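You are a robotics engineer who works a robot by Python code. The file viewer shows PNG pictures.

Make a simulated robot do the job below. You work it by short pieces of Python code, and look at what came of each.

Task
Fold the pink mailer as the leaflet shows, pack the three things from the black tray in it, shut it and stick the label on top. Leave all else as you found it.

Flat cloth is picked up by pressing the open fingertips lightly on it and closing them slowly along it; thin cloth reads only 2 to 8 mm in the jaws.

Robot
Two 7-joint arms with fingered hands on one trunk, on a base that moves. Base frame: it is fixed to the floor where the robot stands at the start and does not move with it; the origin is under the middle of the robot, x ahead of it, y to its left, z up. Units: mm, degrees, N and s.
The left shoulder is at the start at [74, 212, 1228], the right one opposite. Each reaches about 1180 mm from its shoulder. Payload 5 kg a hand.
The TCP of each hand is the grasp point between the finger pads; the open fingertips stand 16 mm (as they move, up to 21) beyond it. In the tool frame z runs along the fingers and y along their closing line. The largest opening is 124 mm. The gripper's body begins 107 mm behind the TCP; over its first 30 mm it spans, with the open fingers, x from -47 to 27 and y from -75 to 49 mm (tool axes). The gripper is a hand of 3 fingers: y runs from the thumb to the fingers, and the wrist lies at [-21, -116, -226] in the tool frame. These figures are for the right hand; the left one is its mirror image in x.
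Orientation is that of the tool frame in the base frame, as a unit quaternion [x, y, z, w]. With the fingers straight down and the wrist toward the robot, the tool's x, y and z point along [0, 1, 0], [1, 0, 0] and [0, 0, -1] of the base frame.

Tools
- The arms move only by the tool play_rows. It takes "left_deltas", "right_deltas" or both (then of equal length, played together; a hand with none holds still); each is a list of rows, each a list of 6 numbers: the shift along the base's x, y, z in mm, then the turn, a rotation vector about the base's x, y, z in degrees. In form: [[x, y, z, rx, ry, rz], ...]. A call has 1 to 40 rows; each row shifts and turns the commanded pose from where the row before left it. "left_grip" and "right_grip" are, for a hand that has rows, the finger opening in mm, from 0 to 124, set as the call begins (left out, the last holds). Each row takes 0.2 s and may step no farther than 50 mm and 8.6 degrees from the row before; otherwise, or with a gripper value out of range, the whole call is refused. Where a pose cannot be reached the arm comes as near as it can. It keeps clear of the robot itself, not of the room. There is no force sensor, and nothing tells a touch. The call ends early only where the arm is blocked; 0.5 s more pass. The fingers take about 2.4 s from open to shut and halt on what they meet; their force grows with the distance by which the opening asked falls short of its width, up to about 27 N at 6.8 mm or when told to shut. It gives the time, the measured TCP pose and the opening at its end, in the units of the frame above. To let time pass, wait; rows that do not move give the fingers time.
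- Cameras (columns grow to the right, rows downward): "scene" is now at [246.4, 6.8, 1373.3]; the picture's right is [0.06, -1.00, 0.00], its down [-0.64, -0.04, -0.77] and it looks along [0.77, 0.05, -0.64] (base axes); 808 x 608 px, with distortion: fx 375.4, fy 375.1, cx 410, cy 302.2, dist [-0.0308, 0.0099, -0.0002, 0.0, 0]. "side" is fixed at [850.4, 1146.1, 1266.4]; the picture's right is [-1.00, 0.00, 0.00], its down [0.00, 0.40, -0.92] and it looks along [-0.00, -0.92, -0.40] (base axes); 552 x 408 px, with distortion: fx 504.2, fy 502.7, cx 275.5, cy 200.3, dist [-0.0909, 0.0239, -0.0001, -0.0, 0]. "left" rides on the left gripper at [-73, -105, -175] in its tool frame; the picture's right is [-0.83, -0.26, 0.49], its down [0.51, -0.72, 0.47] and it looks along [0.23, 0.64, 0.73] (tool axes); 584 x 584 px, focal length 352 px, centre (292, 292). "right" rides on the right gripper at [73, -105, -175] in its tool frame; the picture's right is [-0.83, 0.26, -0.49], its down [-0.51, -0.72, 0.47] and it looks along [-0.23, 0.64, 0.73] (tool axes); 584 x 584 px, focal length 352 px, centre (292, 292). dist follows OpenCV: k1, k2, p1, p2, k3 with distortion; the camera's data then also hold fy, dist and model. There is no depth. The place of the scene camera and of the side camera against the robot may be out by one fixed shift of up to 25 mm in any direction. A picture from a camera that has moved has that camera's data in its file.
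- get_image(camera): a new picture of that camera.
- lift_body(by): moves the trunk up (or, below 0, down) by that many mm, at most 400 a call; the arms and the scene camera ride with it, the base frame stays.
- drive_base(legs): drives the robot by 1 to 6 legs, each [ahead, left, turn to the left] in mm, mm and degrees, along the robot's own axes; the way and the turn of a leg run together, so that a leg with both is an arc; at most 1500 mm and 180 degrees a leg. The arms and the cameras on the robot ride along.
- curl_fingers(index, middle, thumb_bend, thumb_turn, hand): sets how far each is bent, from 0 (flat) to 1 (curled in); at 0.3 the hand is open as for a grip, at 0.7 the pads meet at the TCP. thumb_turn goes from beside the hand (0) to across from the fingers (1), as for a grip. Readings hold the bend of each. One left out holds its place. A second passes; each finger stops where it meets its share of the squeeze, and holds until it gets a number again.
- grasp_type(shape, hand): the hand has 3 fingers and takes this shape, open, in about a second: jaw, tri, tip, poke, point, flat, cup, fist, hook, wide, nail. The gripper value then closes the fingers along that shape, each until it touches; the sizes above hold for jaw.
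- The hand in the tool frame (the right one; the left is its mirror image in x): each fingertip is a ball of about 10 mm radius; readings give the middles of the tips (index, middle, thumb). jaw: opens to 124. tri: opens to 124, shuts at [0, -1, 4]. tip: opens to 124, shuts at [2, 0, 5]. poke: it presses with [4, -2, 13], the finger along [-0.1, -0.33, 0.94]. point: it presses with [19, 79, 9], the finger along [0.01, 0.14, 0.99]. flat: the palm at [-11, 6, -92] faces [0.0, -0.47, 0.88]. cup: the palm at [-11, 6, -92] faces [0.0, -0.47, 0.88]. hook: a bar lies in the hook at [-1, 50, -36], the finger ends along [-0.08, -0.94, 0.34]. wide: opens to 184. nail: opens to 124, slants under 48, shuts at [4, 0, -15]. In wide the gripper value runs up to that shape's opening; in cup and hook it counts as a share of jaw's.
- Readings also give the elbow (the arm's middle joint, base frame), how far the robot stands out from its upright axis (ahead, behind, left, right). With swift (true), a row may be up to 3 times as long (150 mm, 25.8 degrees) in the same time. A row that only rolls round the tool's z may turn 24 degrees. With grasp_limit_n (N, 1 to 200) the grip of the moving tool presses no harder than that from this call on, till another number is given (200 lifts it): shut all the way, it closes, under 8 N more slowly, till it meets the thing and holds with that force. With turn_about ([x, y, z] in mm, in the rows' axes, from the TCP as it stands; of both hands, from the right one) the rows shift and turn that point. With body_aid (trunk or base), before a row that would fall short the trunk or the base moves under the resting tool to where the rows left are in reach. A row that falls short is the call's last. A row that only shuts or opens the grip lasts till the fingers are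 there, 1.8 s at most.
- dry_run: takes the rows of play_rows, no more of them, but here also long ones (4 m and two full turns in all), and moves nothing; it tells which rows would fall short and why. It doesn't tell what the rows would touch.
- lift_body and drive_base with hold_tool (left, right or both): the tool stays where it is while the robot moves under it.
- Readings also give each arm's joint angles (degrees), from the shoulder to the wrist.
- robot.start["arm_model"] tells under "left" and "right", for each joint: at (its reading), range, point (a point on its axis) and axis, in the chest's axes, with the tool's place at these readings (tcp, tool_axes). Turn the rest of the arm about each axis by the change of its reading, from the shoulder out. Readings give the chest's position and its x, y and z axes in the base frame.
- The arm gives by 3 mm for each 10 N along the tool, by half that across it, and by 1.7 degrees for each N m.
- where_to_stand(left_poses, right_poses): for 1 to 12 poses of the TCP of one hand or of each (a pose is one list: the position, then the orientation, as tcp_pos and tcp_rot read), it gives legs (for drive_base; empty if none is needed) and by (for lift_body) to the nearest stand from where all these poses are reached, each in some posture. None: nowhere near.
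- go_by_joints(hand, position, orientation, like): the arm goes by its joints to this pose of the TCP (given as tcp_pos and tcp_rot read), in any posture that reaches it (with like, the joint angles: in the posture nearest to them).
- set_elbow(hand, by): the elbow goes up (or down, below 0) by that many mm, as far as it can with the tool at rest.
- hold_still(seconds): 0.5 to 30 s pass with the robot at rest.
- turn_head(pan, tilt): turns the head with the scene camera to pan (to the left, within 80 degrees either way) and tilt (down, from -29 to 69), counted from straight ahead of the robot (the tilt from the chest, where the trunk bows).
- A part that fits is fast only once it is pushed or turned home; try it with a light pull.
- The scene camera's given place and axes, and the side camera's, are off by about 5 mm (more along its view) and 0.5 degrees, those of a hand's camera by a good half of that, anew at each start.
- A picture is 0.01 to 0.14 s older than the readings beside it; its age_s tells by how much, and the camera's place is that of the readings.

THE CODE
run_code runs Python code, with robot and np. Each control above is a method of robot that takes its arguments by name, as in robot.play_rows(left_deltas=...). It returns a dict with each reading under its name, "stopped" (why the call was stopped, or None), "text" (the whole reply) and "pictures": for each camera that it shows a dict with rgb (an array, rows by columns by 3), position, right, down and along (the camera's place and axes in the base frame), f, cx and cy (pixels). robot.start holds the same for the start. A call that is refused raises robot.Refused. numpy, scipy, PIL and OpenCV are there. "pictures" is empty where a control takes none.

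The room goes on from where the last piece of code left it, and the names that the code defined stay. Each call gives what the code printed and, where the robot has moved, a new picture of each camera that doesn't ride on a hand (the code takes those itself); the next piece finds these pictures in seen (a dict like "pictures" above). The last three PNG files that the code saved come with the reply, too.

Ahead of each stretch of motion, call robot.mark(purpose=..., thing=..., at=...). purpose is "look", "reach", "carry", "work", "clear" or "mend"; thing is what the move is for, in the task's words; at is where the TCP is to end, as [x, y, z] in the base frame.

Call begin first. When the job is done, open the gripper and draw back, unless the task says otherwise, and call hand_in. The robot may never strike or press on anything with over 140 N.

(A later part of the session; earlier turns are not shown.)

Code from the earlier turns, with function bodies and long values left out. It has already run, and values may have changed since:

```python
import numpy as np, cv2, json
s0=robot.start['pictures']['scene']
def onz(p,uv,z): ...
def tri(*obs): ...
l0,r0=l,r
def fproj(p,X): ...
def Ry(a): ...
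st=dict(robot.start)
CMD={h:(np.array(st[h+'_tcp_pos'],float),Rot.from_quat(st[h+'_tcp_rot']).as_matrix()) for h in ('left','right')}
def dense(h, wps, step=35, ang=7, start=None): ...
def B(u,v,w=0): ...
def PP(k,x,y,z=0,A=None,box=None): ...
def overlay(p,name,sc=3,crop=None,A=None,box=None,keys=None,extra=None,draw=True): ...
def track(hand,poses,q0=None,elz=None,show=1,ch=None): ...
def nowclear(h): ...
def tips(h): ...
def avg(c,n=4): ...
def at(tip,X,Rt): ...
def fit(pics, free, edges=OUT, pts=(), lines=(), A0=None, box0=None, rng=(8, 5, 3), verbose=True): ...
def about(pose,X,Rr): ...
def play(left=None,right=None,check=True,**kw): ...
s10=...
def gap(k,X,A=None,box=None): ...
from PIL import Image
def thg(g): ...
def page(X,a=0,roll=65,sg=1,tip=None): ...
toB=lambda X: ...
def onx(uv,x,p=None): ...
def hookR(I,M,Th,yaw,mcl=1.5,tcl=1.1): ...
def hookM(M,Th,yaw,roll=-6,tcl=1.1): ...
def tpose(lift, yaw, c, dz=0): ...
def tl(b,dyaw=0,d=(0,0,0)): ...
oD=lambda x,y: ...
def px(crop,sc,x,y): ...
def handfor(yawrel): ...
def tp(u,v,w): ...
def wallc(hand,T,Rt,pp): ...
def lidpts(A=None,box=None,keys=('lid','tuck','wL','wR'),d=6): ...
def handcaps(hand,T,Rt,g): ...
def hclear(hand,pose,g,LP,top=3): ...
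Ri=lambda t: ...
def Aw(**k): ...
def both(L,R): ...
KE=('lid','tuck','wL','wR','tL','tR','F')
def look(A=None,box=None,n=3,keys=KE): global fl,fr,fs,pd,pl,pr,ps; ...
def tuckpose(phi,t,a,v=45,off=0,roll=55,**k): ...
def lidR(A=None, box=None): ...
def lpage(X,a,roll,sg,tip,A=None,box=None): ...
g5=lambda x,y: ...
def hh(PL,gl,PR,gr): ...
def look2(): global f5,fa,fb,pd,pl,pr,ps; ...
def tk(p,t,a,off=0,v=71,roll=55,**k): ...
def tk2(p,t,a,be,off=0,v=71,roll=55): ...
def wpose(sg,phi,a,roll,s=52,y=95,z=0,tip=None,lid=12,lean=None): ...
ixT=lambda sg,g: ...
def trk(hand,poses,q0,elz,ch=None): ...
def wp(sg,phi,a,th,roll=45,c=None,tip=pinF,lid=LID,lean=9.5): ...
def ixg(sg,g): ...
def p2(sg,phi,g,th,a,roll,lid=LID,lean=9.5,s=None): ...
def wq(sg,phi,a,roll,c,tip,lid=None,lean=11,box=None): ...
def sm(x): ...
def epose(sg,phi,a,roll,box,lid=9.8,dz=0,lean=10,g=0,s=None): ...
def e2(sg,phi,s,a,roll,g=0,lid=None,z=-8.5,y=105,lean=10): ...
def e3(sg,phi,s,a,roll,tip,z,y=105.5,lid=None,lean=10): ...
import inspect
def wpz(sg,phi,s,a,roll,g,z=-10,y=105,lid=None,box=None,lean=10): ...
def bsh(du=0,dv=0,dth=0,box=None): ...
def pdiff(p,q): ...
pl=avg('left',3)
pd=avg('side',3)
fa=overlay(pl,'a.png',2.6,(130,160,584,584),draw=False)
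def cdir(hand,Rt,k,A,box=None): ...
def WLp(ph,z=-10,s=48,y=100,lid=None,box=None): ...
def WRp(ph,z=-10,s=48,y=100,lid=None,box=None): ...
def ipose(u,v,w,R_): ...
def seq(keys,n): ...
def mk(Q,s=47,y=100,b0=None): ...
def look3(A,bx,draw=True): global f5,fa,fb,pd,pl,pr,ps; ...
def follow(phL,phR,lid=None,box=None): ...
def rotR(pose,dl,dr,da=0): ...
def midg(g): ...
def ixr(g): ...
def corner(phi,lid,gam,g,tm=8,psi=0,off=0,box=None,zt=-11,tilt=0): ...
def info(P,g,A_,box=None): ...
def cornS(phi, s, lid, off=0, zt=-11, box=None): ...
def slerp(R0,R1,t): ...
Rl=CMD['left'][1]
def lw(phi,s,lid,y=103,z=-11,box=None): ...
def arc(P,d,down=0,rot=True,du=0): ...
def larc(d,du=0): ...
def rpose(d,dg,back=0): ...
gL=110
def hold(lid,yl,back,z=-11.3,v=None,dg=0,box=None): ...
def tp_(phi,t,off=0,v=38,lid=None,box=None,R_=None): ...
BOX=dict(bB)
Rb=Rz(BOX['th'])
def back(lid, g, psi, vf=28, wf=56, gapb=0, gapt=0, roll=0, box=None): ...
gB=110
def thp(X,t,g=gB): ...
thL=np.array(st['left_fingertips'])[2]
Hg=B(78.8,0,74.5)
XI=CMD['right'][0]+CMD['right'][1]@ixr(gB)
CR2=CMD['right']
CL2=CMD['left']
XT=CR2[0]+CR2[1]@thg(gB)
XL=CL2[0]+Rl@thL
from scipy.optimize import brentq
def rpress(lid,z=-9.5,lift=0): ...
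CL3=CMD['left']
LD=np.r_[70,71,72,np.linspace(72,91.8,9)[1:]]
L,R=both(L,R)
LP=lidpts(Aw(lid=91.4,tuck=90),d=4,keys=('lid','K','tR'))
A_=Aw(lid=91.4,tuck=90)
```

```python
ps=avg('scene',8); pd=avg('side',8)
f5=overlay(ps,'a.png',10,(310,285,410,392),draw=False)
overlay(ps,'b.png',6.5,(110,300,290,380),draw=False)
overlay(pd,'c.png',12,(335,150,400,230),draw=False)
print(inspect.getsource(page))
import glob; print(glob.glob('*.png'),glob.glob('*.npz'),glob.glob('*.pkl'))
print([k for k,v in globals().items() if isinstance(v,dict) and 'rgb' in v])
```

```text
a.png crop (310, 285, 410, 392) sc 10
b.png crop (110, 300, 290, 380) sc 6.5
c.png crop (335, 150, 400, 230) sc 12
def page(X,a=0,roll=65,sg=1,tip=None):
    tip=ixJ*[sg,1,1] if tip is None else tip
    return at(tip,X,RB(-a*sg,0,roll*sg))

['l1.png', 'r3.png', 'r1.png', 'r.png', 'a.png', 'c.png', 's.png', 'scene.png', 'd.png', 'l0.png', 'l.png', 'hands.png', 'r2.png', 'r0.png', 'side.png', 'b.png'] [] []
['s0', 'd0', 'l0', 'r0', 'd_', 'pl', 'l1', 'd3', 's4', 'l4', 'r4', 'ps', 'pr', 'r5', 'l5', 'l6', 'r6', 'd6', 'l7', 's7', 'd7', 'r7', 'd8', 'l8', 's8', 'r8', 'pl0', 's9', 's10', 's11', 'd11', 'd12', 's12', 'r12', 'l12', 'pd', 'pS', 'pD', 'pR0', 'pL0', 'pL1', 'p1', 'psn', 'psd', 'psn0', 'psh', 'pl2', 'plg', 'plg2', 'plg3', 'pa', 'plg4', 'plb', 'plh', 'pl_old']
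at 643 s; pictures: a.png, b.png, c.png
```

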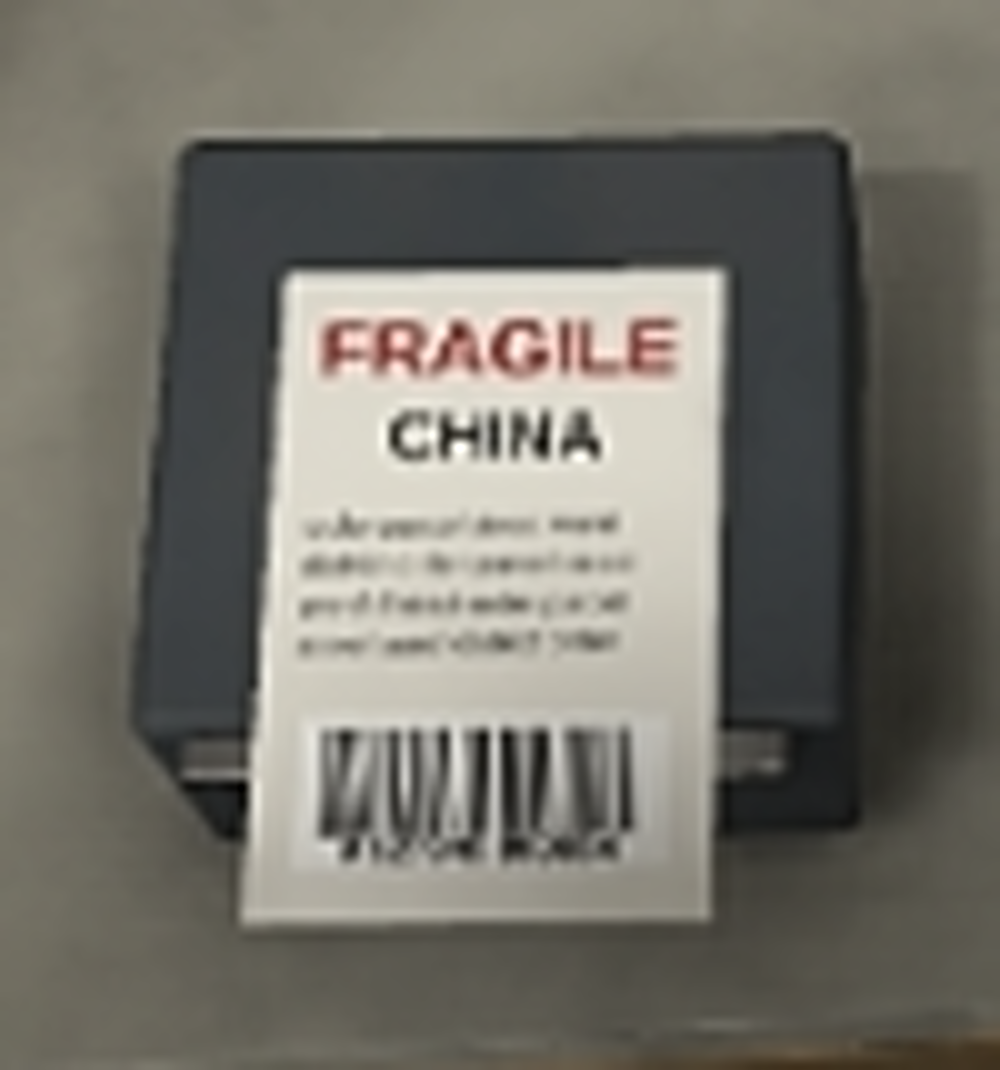

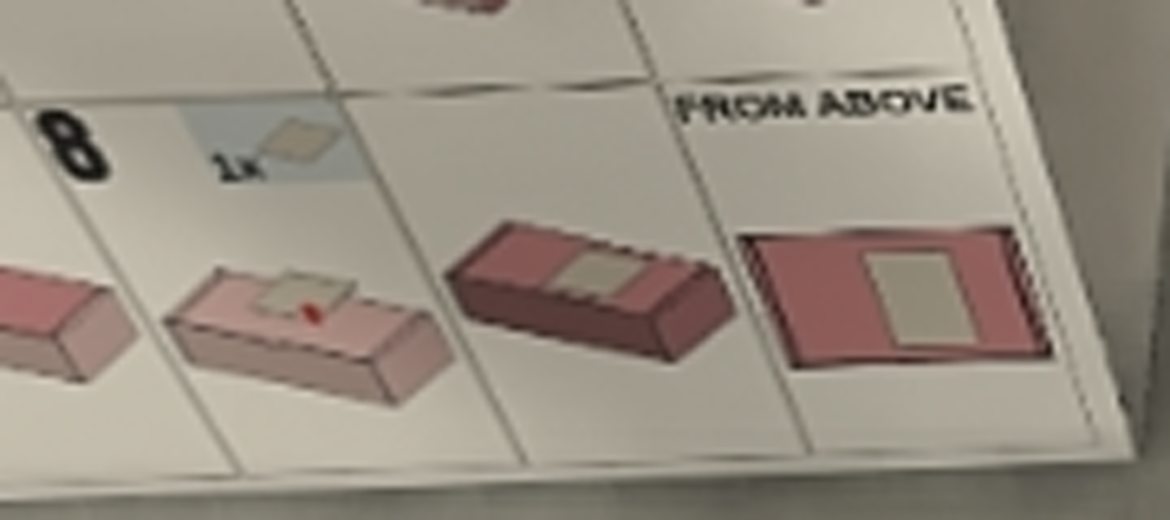

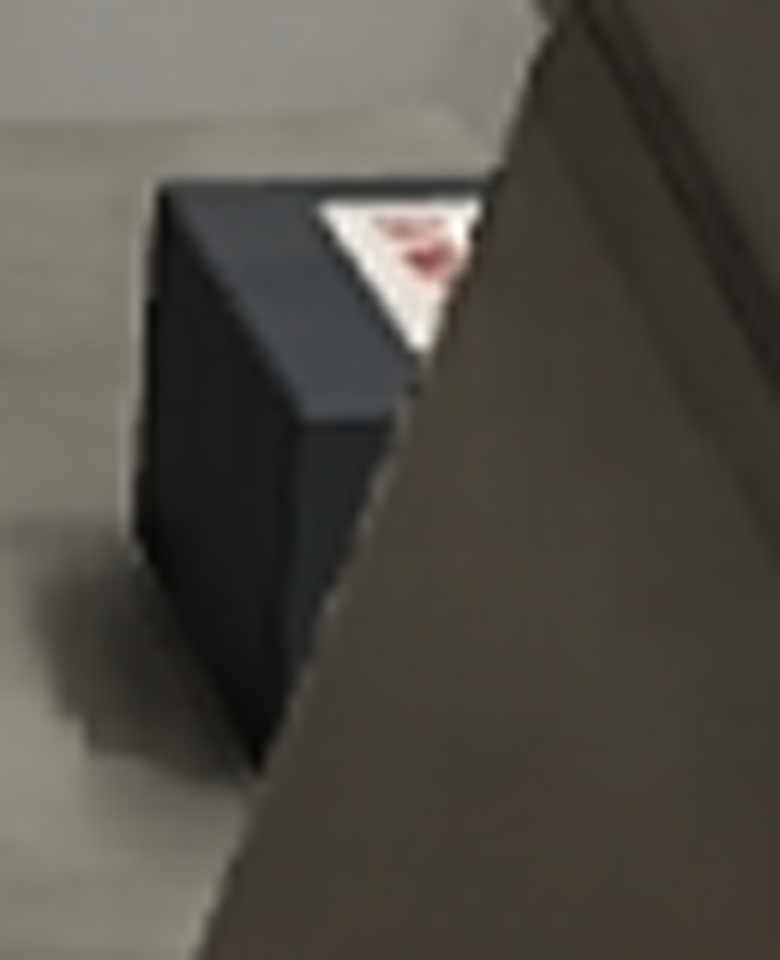

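```python
X0=np.array([[600,115,885.]])
c=[]
for k,v in list(globals().items()):
    if isinstance(v,dict) and 'rgb' in v:
        u=fproj(v,X0)[0]; h,w=v['rgb'].shape[:2]
        if 20<u[0]<w-20 and 20<u[1]<h-20:
            d=X0[0]-v['position']; c.append((k,u.round(0),np.array(v['position']).round(0),round(v['f']/np.linalg.norm(d),2)))
for x in c: print(x)
ims=[]
seenp=set()
for k,u,p,sc in c:
    key=tuple((p/25).round())
    if key in seenp: continue
    seenp.add(key)
    v=globals()[k]; r_=int(120*sc); x0,y0=int(max(u[0]-r_,0)),int(max(u[1]-r_,0))
    im=cv2.resize(v['rgb'][y0:y0+2*r_,x0:x0+2*r_],(480,480),interpolation=cv2.INTER_CUBIC); cv2.putText(im,k,(5,20),0,.7,(255,255,0),2); ims.append(im)
while len(ims)%3: ims.append(np.zeros((480,480,3),np.uint8))
Image.fromarray(np.vstack([np.hstack(ims[i:i+3]) for i in range(0,min(len(ims),9),3)])).save('a.png')
```

```text
('s0', array([356., 396.]), array([ 246.,    7., 1373.]), np.float64(0.61))
('d0', array([390., 173.]), array([ 850., 1146., 1266.]), np.float64(0.45))
('l0', array([485., 229.]), array([ 428.,  201., 1137.]), np.float64(1.11))
('d_', array([389., 177.]), array([ 850., 1138., 1278.]), np.float64(0.45))
('l1', array([518., 523.]), array([ 599.,  106., 1305.]), np.float64(0.84))
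('d3', array([389., 177.]), array([ 850., 1138., 1278.]), np.float64(0.45))
('s4', array([357., 348.]), array([ 414.,   15., 1495.]), np.float64(0.58))
('ps', array([358., 343.]), array([ 404.,   14., 1502.]), np.float64(0.57))
('d6', array([389., 177.]), array([ 850., 1138., 1278.]), np.float64(0.45))
('s7', array([357., 347.]), array([ 413.,   15., 1496.]), np.float64(0.58))
('d7', array([389., 177.]), array([ 850., 1138., 1278.]), np.float64(0.45))
('d8', array([389., 177.]), array([ 850., 1138., 1278.]), np.float64(0.45))
('s8', array([357., 347.]), array([ 412.,   14., 1496.]), np.float64(0.58))
('s9', array([357., 347.]), array([ 413.,   15., 1496.]), np.float64(0.58))
('s10', array([344., 376.]), array([ 483.,   15., 1408.]), np.float64(0.69))
('s11', array([344., 376.]), array([ 483.,   15., 1407.]), np.float64(0.69))
('d11', array([389., 177.]), array([ 850., 1138., 1278.]), np.float64(0.45))
('d12', array([389., 177.]), array([ 850., 1138., 1278.]), np.float64(0.45))
('s12', array([344., 375.]), array([ 481.,   15., 1407.]), np.float64(0.69))
('pd', array([389., 177.]), array([ 850., 1138., 1278.]), np.float64(0.45))
('pS', array([358., 343.]), array([ 405.,   15., 1502.]), np.float64(0.57))
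('pD', array([389., 177.]), array([ 850., 1138., 1278.]), np.float64(0.45))
('psn', array([359., 343.]), array([ 404.,   15., 1502.]), np.float64(0.57))
('psd', array([389., 177.]), array([ 850., 1138., 1278.]), np.float64(0.45))
('psn0', array([358., 344.]), array([ 405.,   15., 1501.]), np.float64(0.57))
at 643 s; pictures: a.png
```

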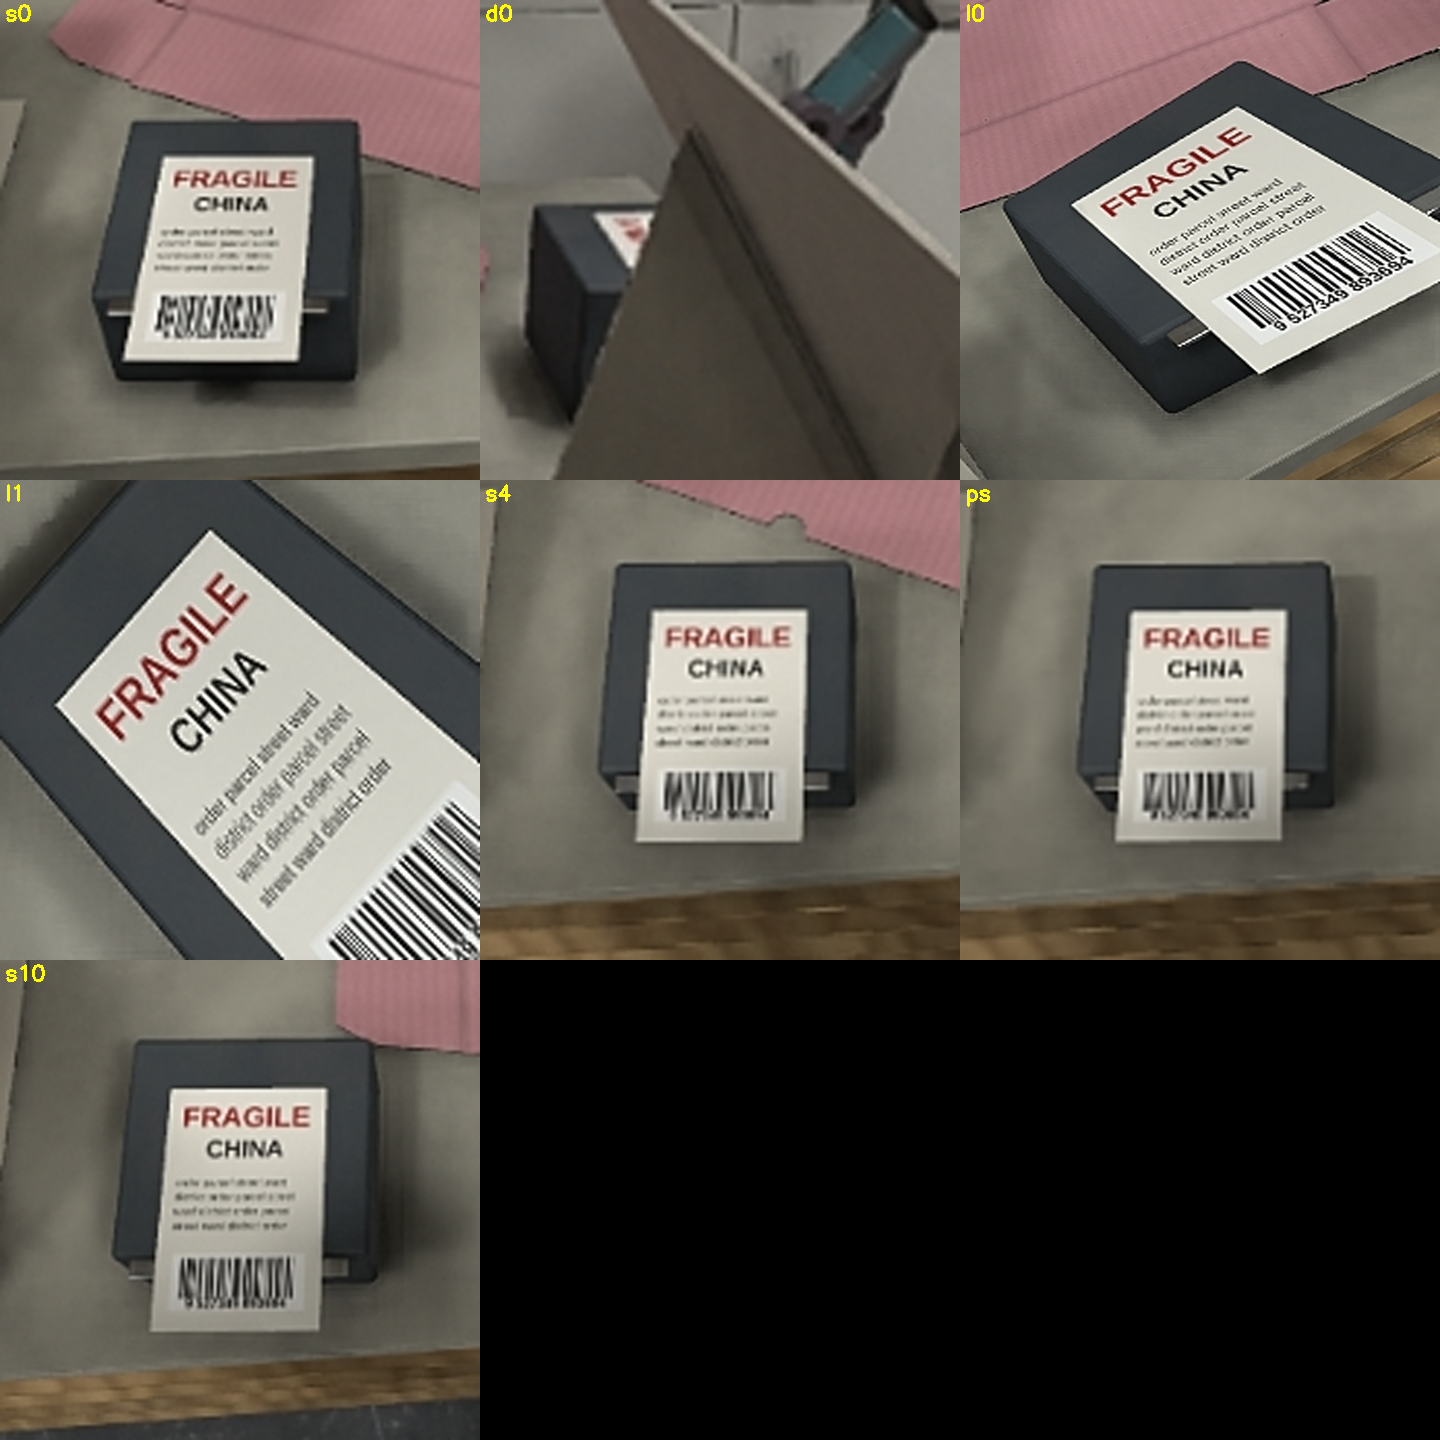

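```python
f1=overlay(l0,'a.png',5,(350,110,584,350),draw=False)
u=fproj(s0,X0)[0]; f2=overlay(s0,'b.png',10,(305,350,405,450),draw=False)
f3=overlay(s10,'c.png',9,(290,315,400,430),draw=False)
```

```text
a.png crop (350, 110, 584, 350) sc 5
b.png crop (305, 350, 405, 450) sc 10
c.png crop (290, 315, 400, 430) sc 9
at 643 s; pictures: a.png, b.png, c.png
```

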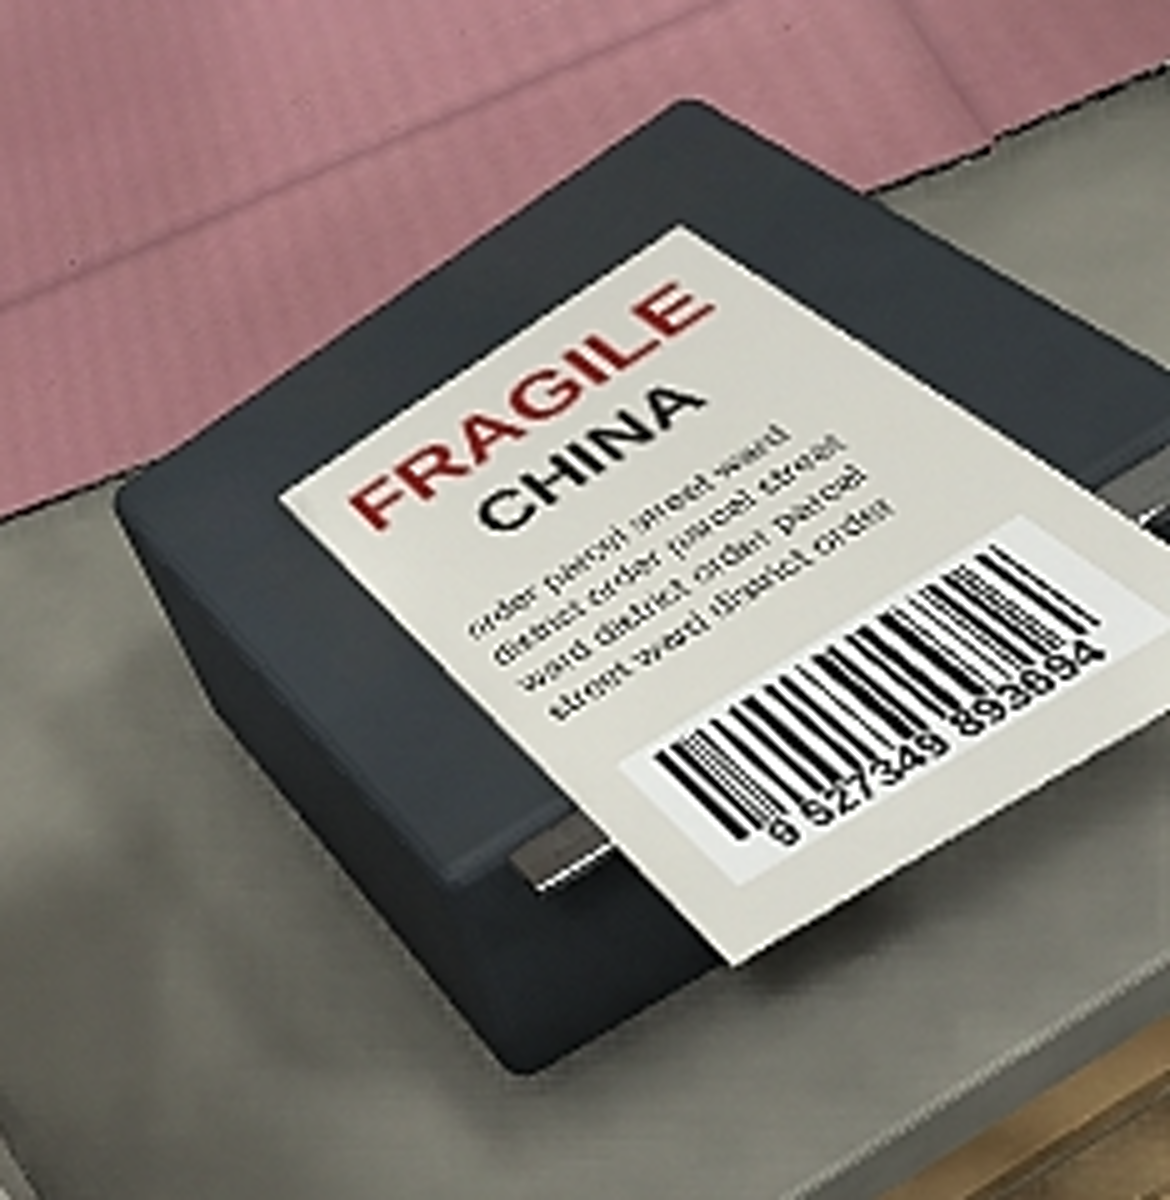

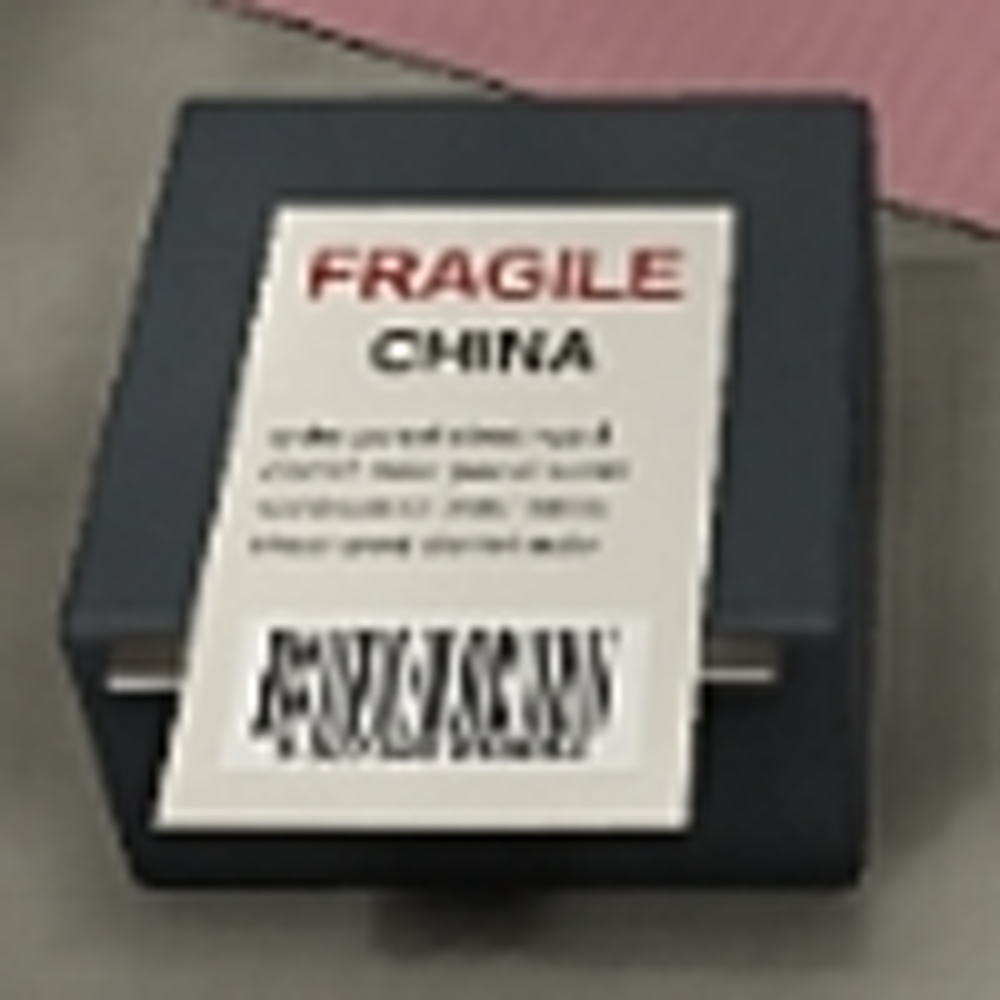

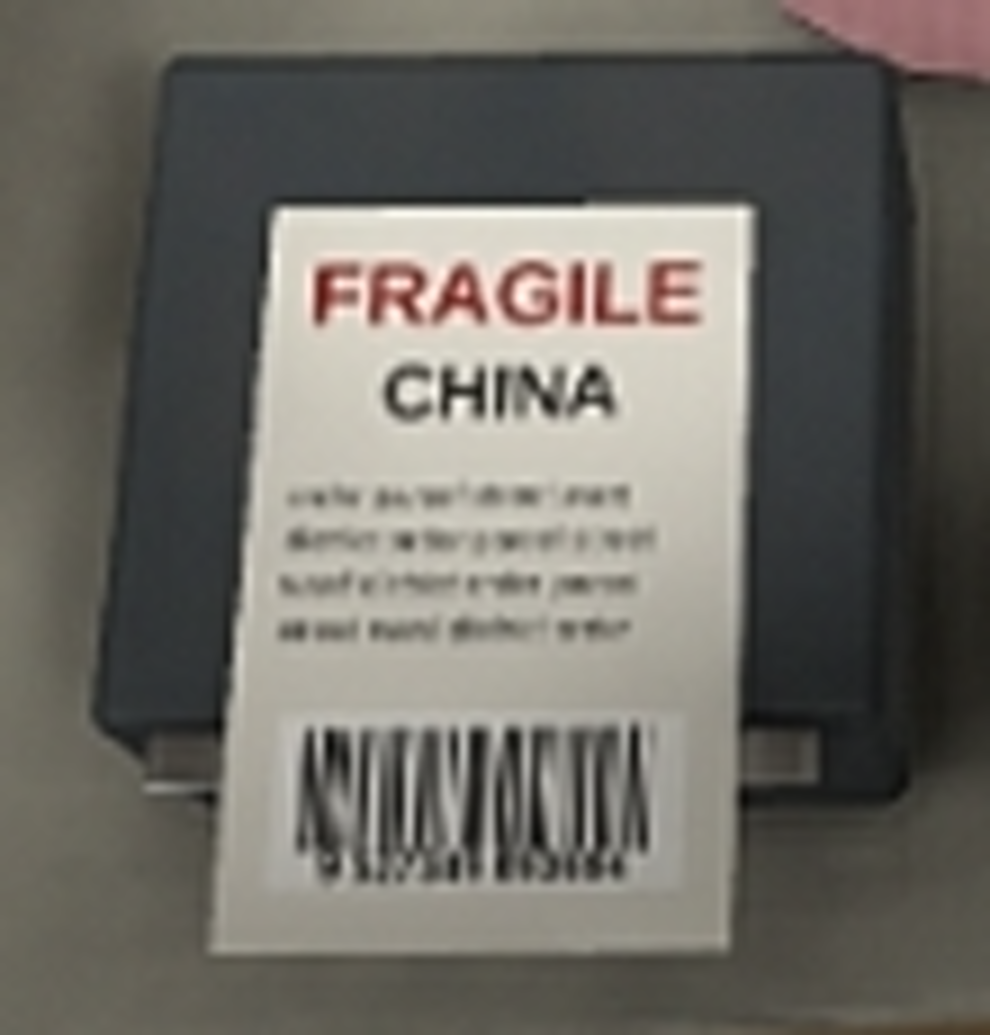

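```python
O={'FL':[(l0,f1(278,496)),(s0,f2(277,207)),(s10,f3(272,206)),(ps,f5(283,268))],
 'FR':[(l0,f1(681,223)),(s0,f2(736,205)),(s10,f3(756,204)),(ps,f5(726,265))],
 'NL':[(l0,f1(735,968)),(s0,f2(153,829)),(s10,f3(208,954)),(ps,f5(238,924))],
 'NR':[(s0,f2(691,830)),(s10,f3(731,951)),(ps,f5(712,920))],
 'barL':[(l0,f1(537,892)),(s0,f2(107,686)),(s10,f3(143,792)),(ps,f5(182,780))],
 'barL0':[(l0,f1(510,855)),(s0,f2(112,645)),(s10,f3(148,735))],
 'barR':[(s0,f2(777,680)),(s10,f3(818,785)),(ps,f5(783,772))],
 'dNL':[(l0,f1(448,885)),(s0,f2(62,640)),(s10,f3(94,725))],
 'dbNL':[(l0,f1(520,1078)),(s0,f2(135,888))]}
LB={}
for k,v in O.items(): X,e=tri(*v); LB[k]=X; print(k,X,e)
for z in (897,899):
    print(z,[onz(p,uv,z).round(1).tolist() for p,uv in (O['FL'][-1],O['FR'][-1],O['NL'][-1],O['NR'][-1])])
    print(z,[onz(p,uv,z).round(1).tolist() for p,uv in (O['FL'][0],O['FR'][0],O['NL'][0])])
print(st['robot x, y, heading'],st['stands out'],st['trunk travel left (down, up)'],st['chest position'])
```

```text
FL [649.9 156.2 894. ] [4.3, 8.6, 1.9, 2.8]
FR [654.5  79.3 894.5] [3.7, 8.9, 2.4, 3.2]
NL [535.1 148.7 892. ] [4.1, 7.6, 1.7, 2.2]
NR [543.9  74.3 875.9] [4.8, 2.3, 3.2]
barL [558.6 162.  891.4] [4.4, 7.6, 1.0, 2.6]
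barL0 [564.6 162.7 893.4] [4.9, 7.6, 3.0]
barR [569.5  64.1 876.8] [5.4, 3.1, 3.2]
dNL [566.3 171.6 891. ] [5.0, 7.3, 2.6]
dbNL [560.7 171.7 829.7] [5.5, 5.5]
897 [[651.4, 154.5, 897.0], [656.2, 77.1, 897.0], [536.0, 146.6, 897.0], [540.9, 69.7, 897.0]]
897 [[651.8, 153.7, 897.0], [656.4, 77.3, 897.0], [536.1, 146.7, 897.0]]
899 [[650.6, 154.0, 899.0], [655.4, 76.9, 899.0], [535.5, 146.2, 899.0], [540.5, 69.5, 899.0]]
899 [[649.9, 154.1, 899.0], [654.5, 78.3, 899.0], [535.2, 147.2, 899.0]]
[300.8, 19.8, 0.5] [890.0, 260.0, 651.0, 457.0] [-559.0, 4.0] [286.5, 18.2, 1379.2]
at 643 s; pictures: none, as the robot has not moved
```

```python
CR3=CMD['right']
R=[(CR3[0]+np.array([0,0,-d])+Rb@np.array([1.5,0,0]),CR3[1]) for d in (2,4,5.5,5.5)]
robot.mark(purpose='work',thing='lid of the pink mailer',at=[float(x) for x in R[-1][0]])
r=play(right=R)
A_=Aw(lid=91.4,tuck=90)
print(np.array(st['right_fingertips'])); print(gap('lid',tips('right'),A_)[2])
pl=avg('left',3); pd=avg('side',4); ps=avg('scene',4)
overlay(pl,'a.png',3.5,(230,330,584,584),draw=False); overlay(pd,'b.png',8,(125,135,285,235),draw=False)
for uv in ((530,379),(300,392),(45,412),(484,110)): print(onz(ps,uv,820.5))
for uv in ((735,968),(610,850),(568,800),(278,496)): print(onz(l0,f1(*uv),897),onz(l0,f1(*uv),893))
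```

```text
right tcp [1029.    55.6  891.1] err [-0.5 -1.4  3.2] [0.8 0.6 0.1] grip 108.2 elbow [762.6, -339.1, 1338.9] q [95.1, 22.2, -118.2, 89.3, 54.9, -51.8, 120.1]
[[  9.3  65.    4.6]
 [-15.8  64.5   5.7]
 [  0.9 -67.    3.2]]
[ 95.7 -45.4  -8. ]
a.png crop (230, 330, 584, 584) sc 3.5
b.png crop (125, 135, 285, 235) sc 8
[ 567.  -196.3  820.5]
[521.  220.1 820.5]
[458.  674.  820.5]
[1270.6 -132.1  820.5]
[536.1 146.7 897. ] [537.9 145.8 893. ]
[560.2 149.2 897. ] [562.4 148.3 893. ]
[570.5 149.2 897. ] [572.9 148.4 893. ]
[651.8 153.7 897. ] [655.5 152.9 893. ]
at 644 s; pictures: scene, side, a.png, b.png
```

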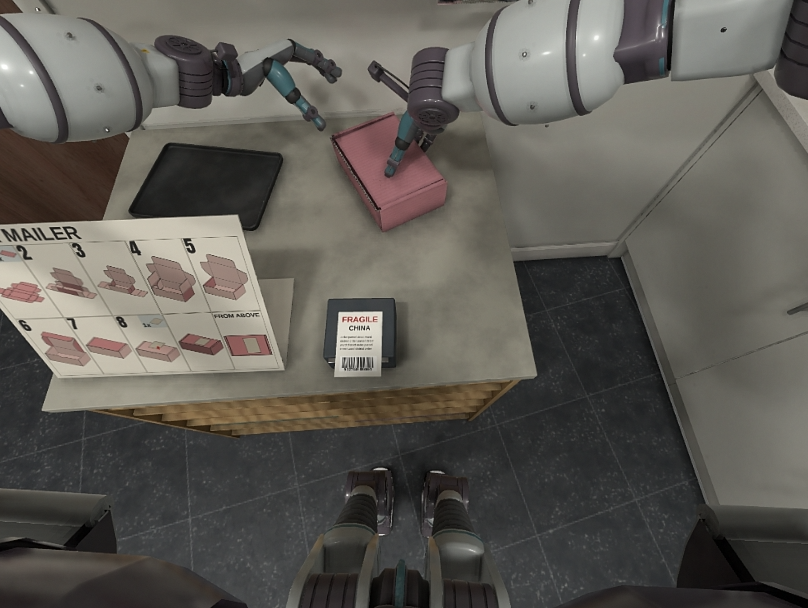

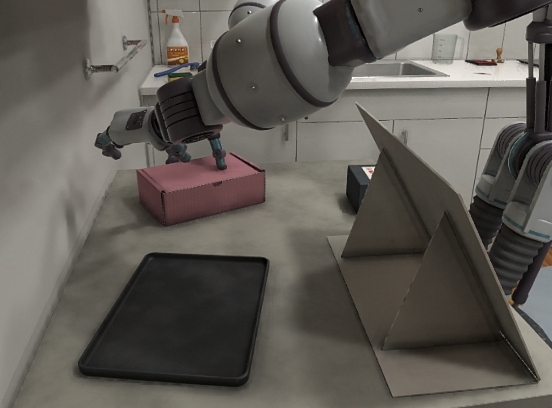

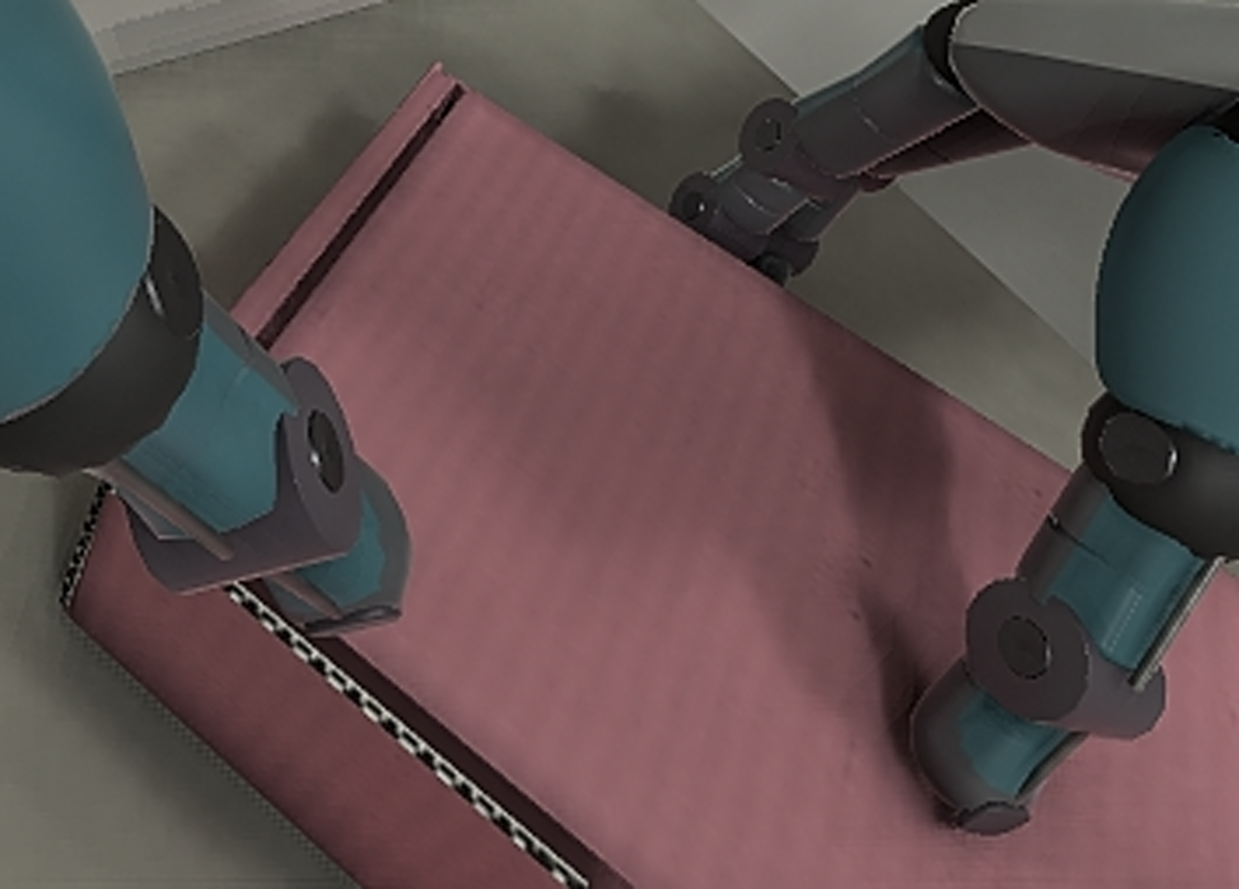

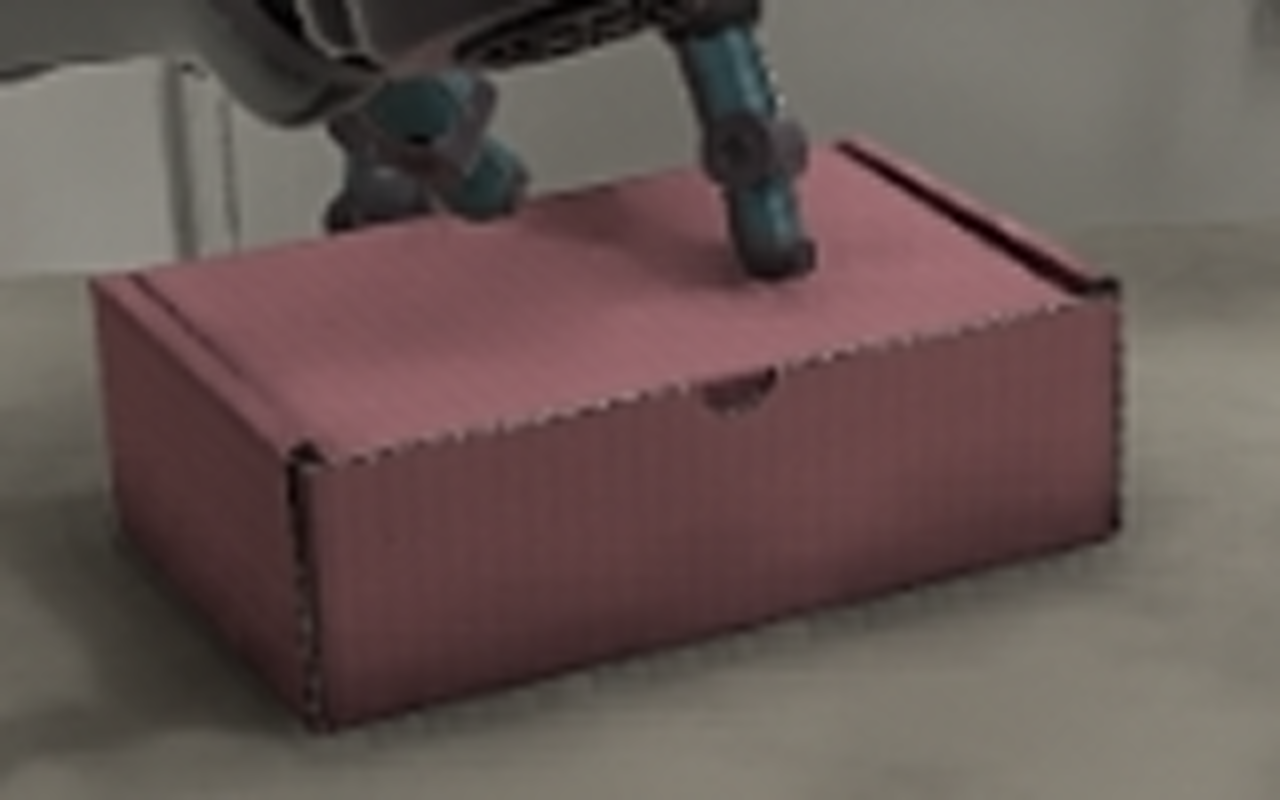

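```python
C0=CMD['right']
R=dense('right',[(C0[0]+Rb@np.array([3,0,12.]),C0[1],6),(C0[0]+Rb@np.array([8,-15,55.]),C0[1],22)])
robot.mark(purpose='clear',thing='lid of the pink mailer',at=[float(x) for x in R[-1][0]])
r=play(right=R); print(nowclear('right'))
pl=avg('left',3); pd=avg('side',4); ps=avg('scene',4); pr=avg('right',3)
fa=overlay(pl,'a.png',3.5,(230,330,584,584),draw=False); fd=overlay(pd,'b.png',8,(125,135,285,235),draw=False); fb=overlay(pr,'c.png',2.0,(0,50,584,584),draw=False)
```

```text
right tcp [1021.8   39.5  943.7] err [ 0.3 -2.5  0.8] [ 0.4 -0.1  0.1] grip 112.6 elbow [753.0, -370.8, 1367.3] q [99.2, 25.6, -117.2, 95.1, 56.4, -54.8, 119.7]
{'shelf': (118, 'wrist')}
a.png crop (230, 330, 584, 584) sc 3.5
b.png crop (125, 135, 285, 235) sc 8
c.png crop (0, 50, 584, 584) sc 2.0
at 646 s; pictures: scene, side, a.png, b.png, c.png
```

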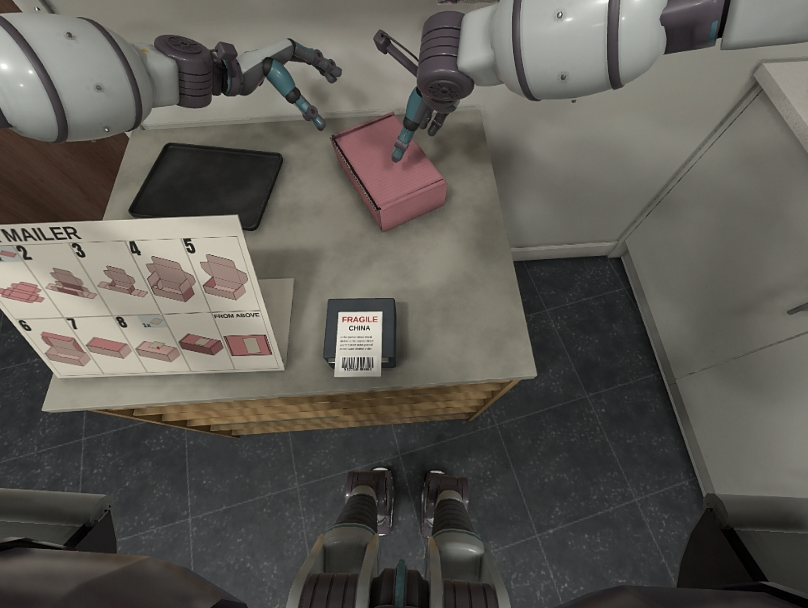

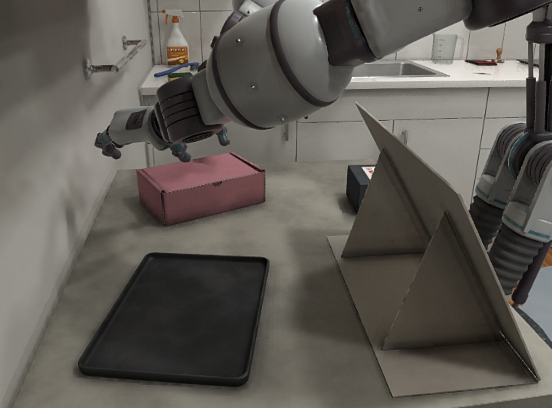

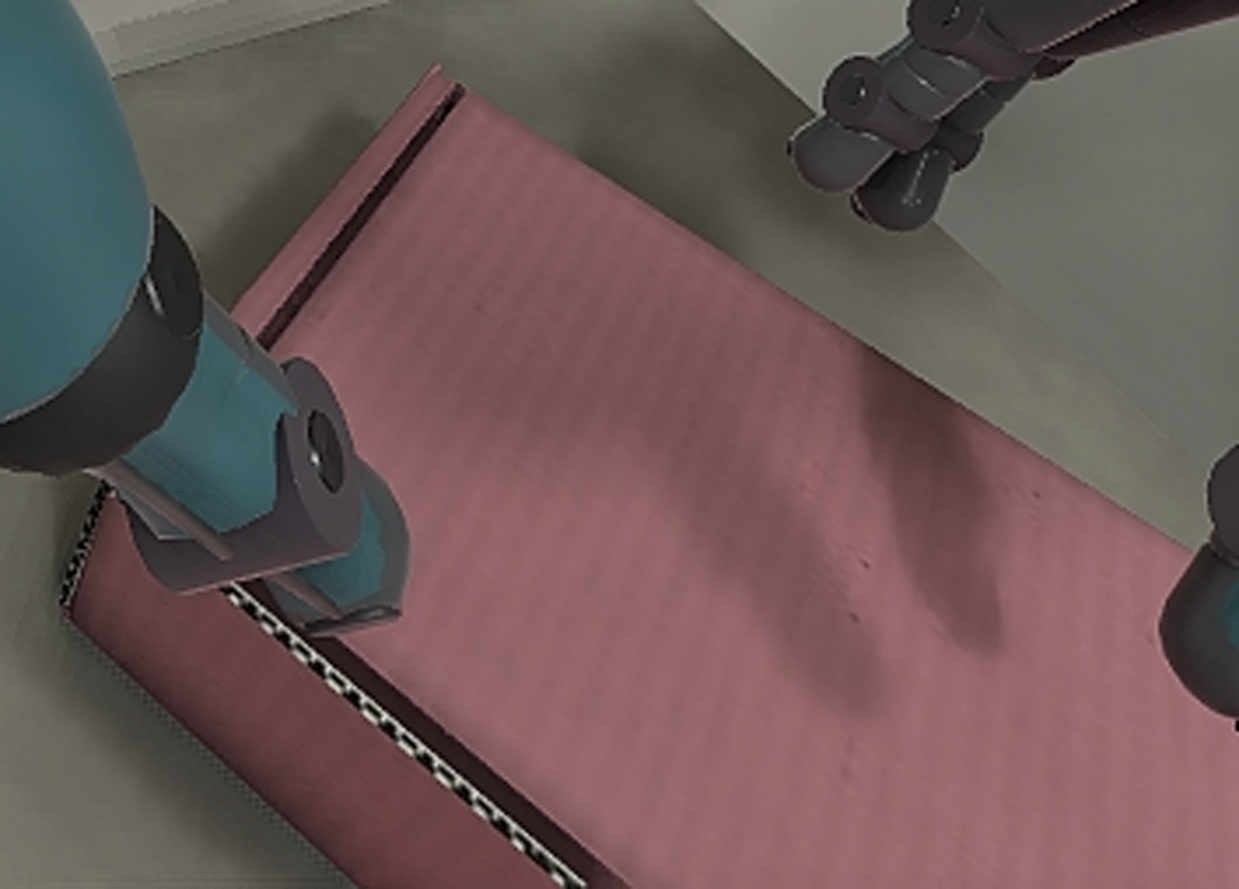

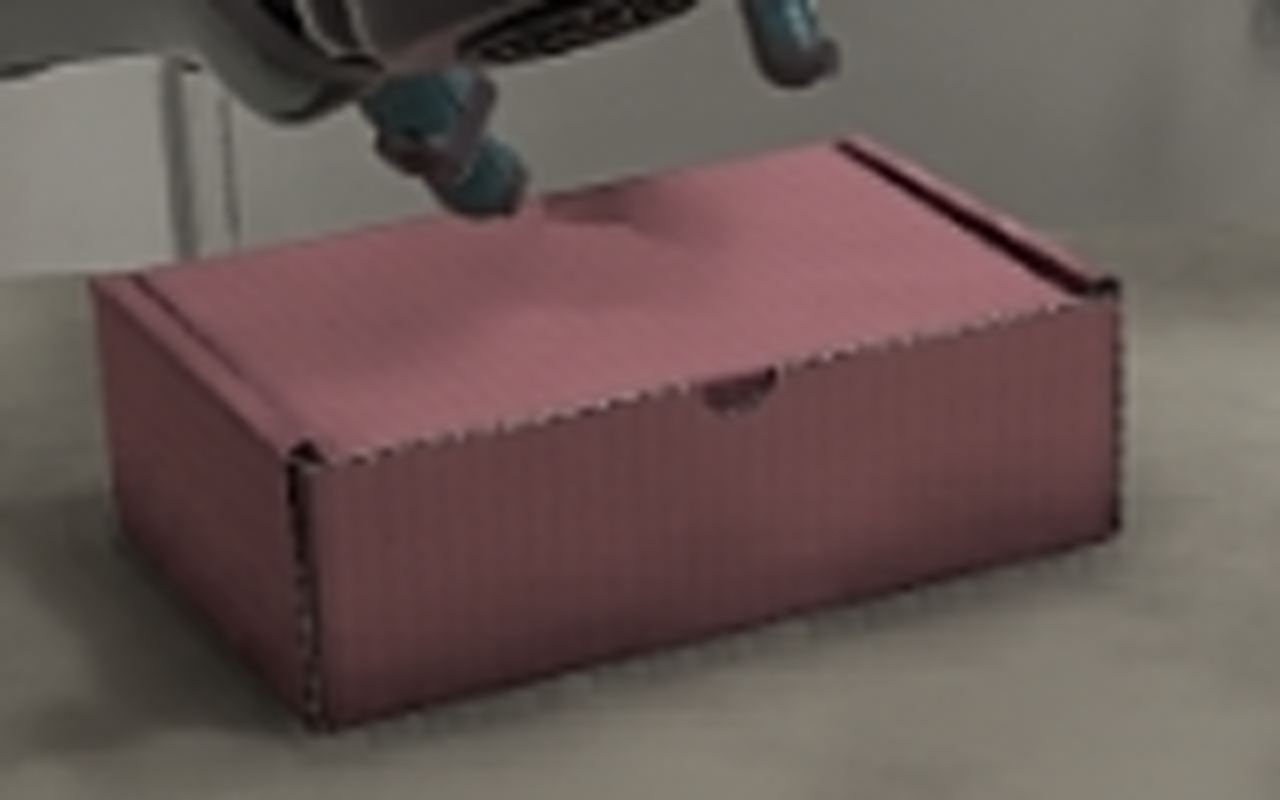

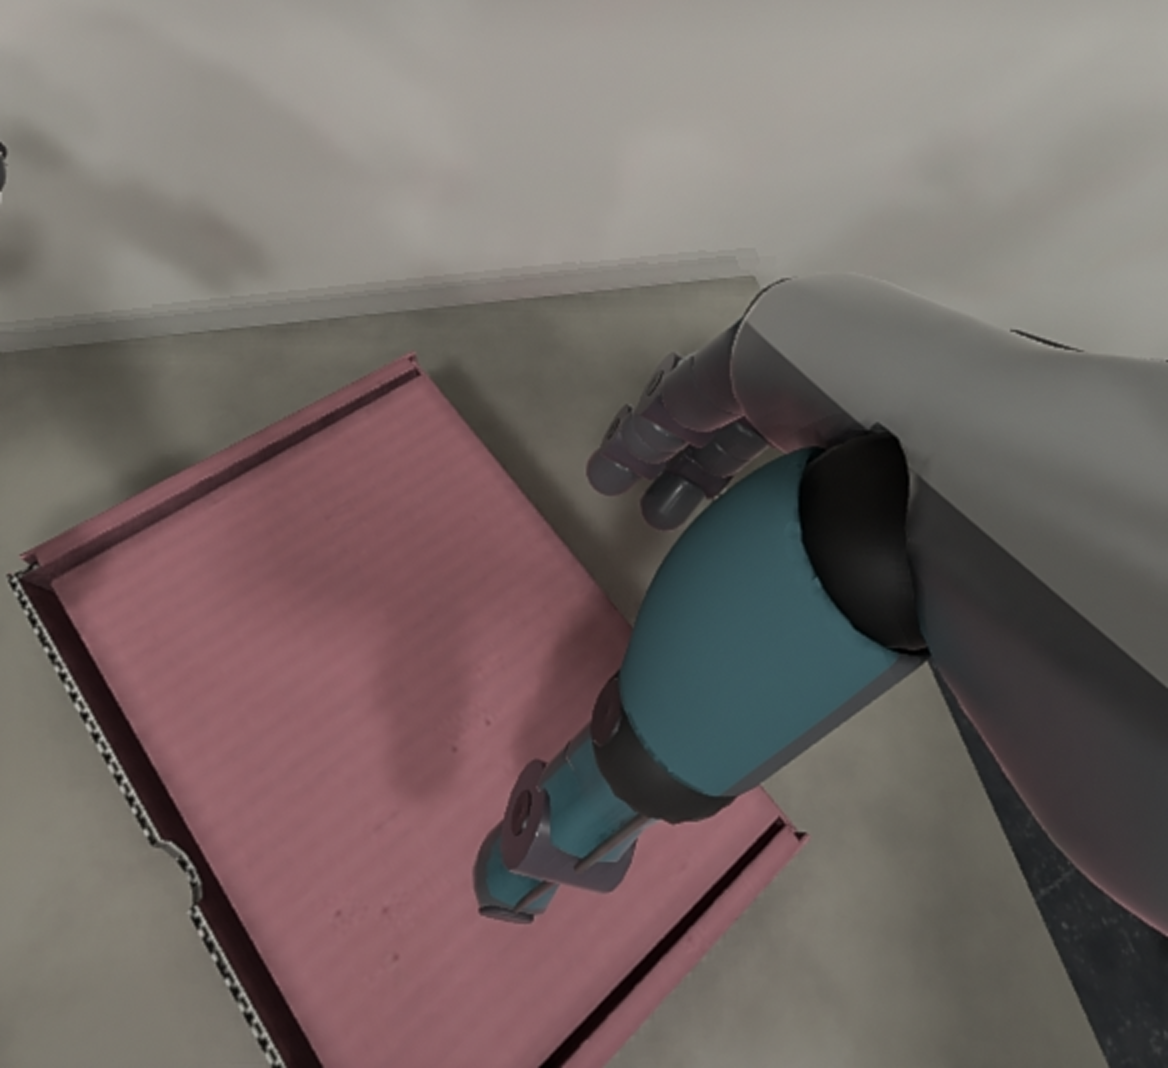

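```python
f5=overlay(ps,'a.png',8,(320,100,460,240),draw=False)
pts=[(pr,'lid',(150,108),fb(52,580)),(pr,'lid',(0,108),fb(420,374)),(pr,'lid',(0,-108),fb(780,818)),(pr,'F',(75,-117),fb(12,578)),(pl,'lid',(0,108),fa(465,92)),(pl,'floor',(-77,118),fa(68,610))]
lines=[(pr,'lid',(150,107),(150,-107),fb(322,1066)),(pr,'F',(75,-116),(75,116),fb(275,1060)),(pl,'lid',(150,107),(150,-107),fa(632,886)),(pl,'F',(75,-116),(75,116),fa(582,884)),(pl,'lid',(0,107),(0,-107),fa(1100,492))]
AB,bB=fit([],['x','y','th','lid','F'],edges={},pts=pts,lines=lines,A0=Aw(lid=92,tuck=88))
f5=overlay(ps,'a.png',8,(320,100,460,240),A=AB,box=bB,keys=('lid','F','tL','tR','K','sR'))
print([toB(PP('lid',x,y,-1.5,AB,bB)) for x,y in ((0,0),(149,0))])
```

```text
a.png crop (320, 100, 460, 240) sc 8
pose [1012.9   97.9  821.6] -58.34 {'lid': 93.5, 'F': 88.8} rms 0.69 []
[ 0.4  1.9  0.4  1.8 -3.  -0.1 -1.5 -3.8  1.6 -0.5 -1.6  2.4 -0.  -0.3  2.8  4.9  0.4]
a.png crop (320, 100, 460, 240) sc 8
[array([74.9, -5.8, 76. ]), array([-73.9,  -0.4,  70.5])]
at 646 s; pictures: a.png
```

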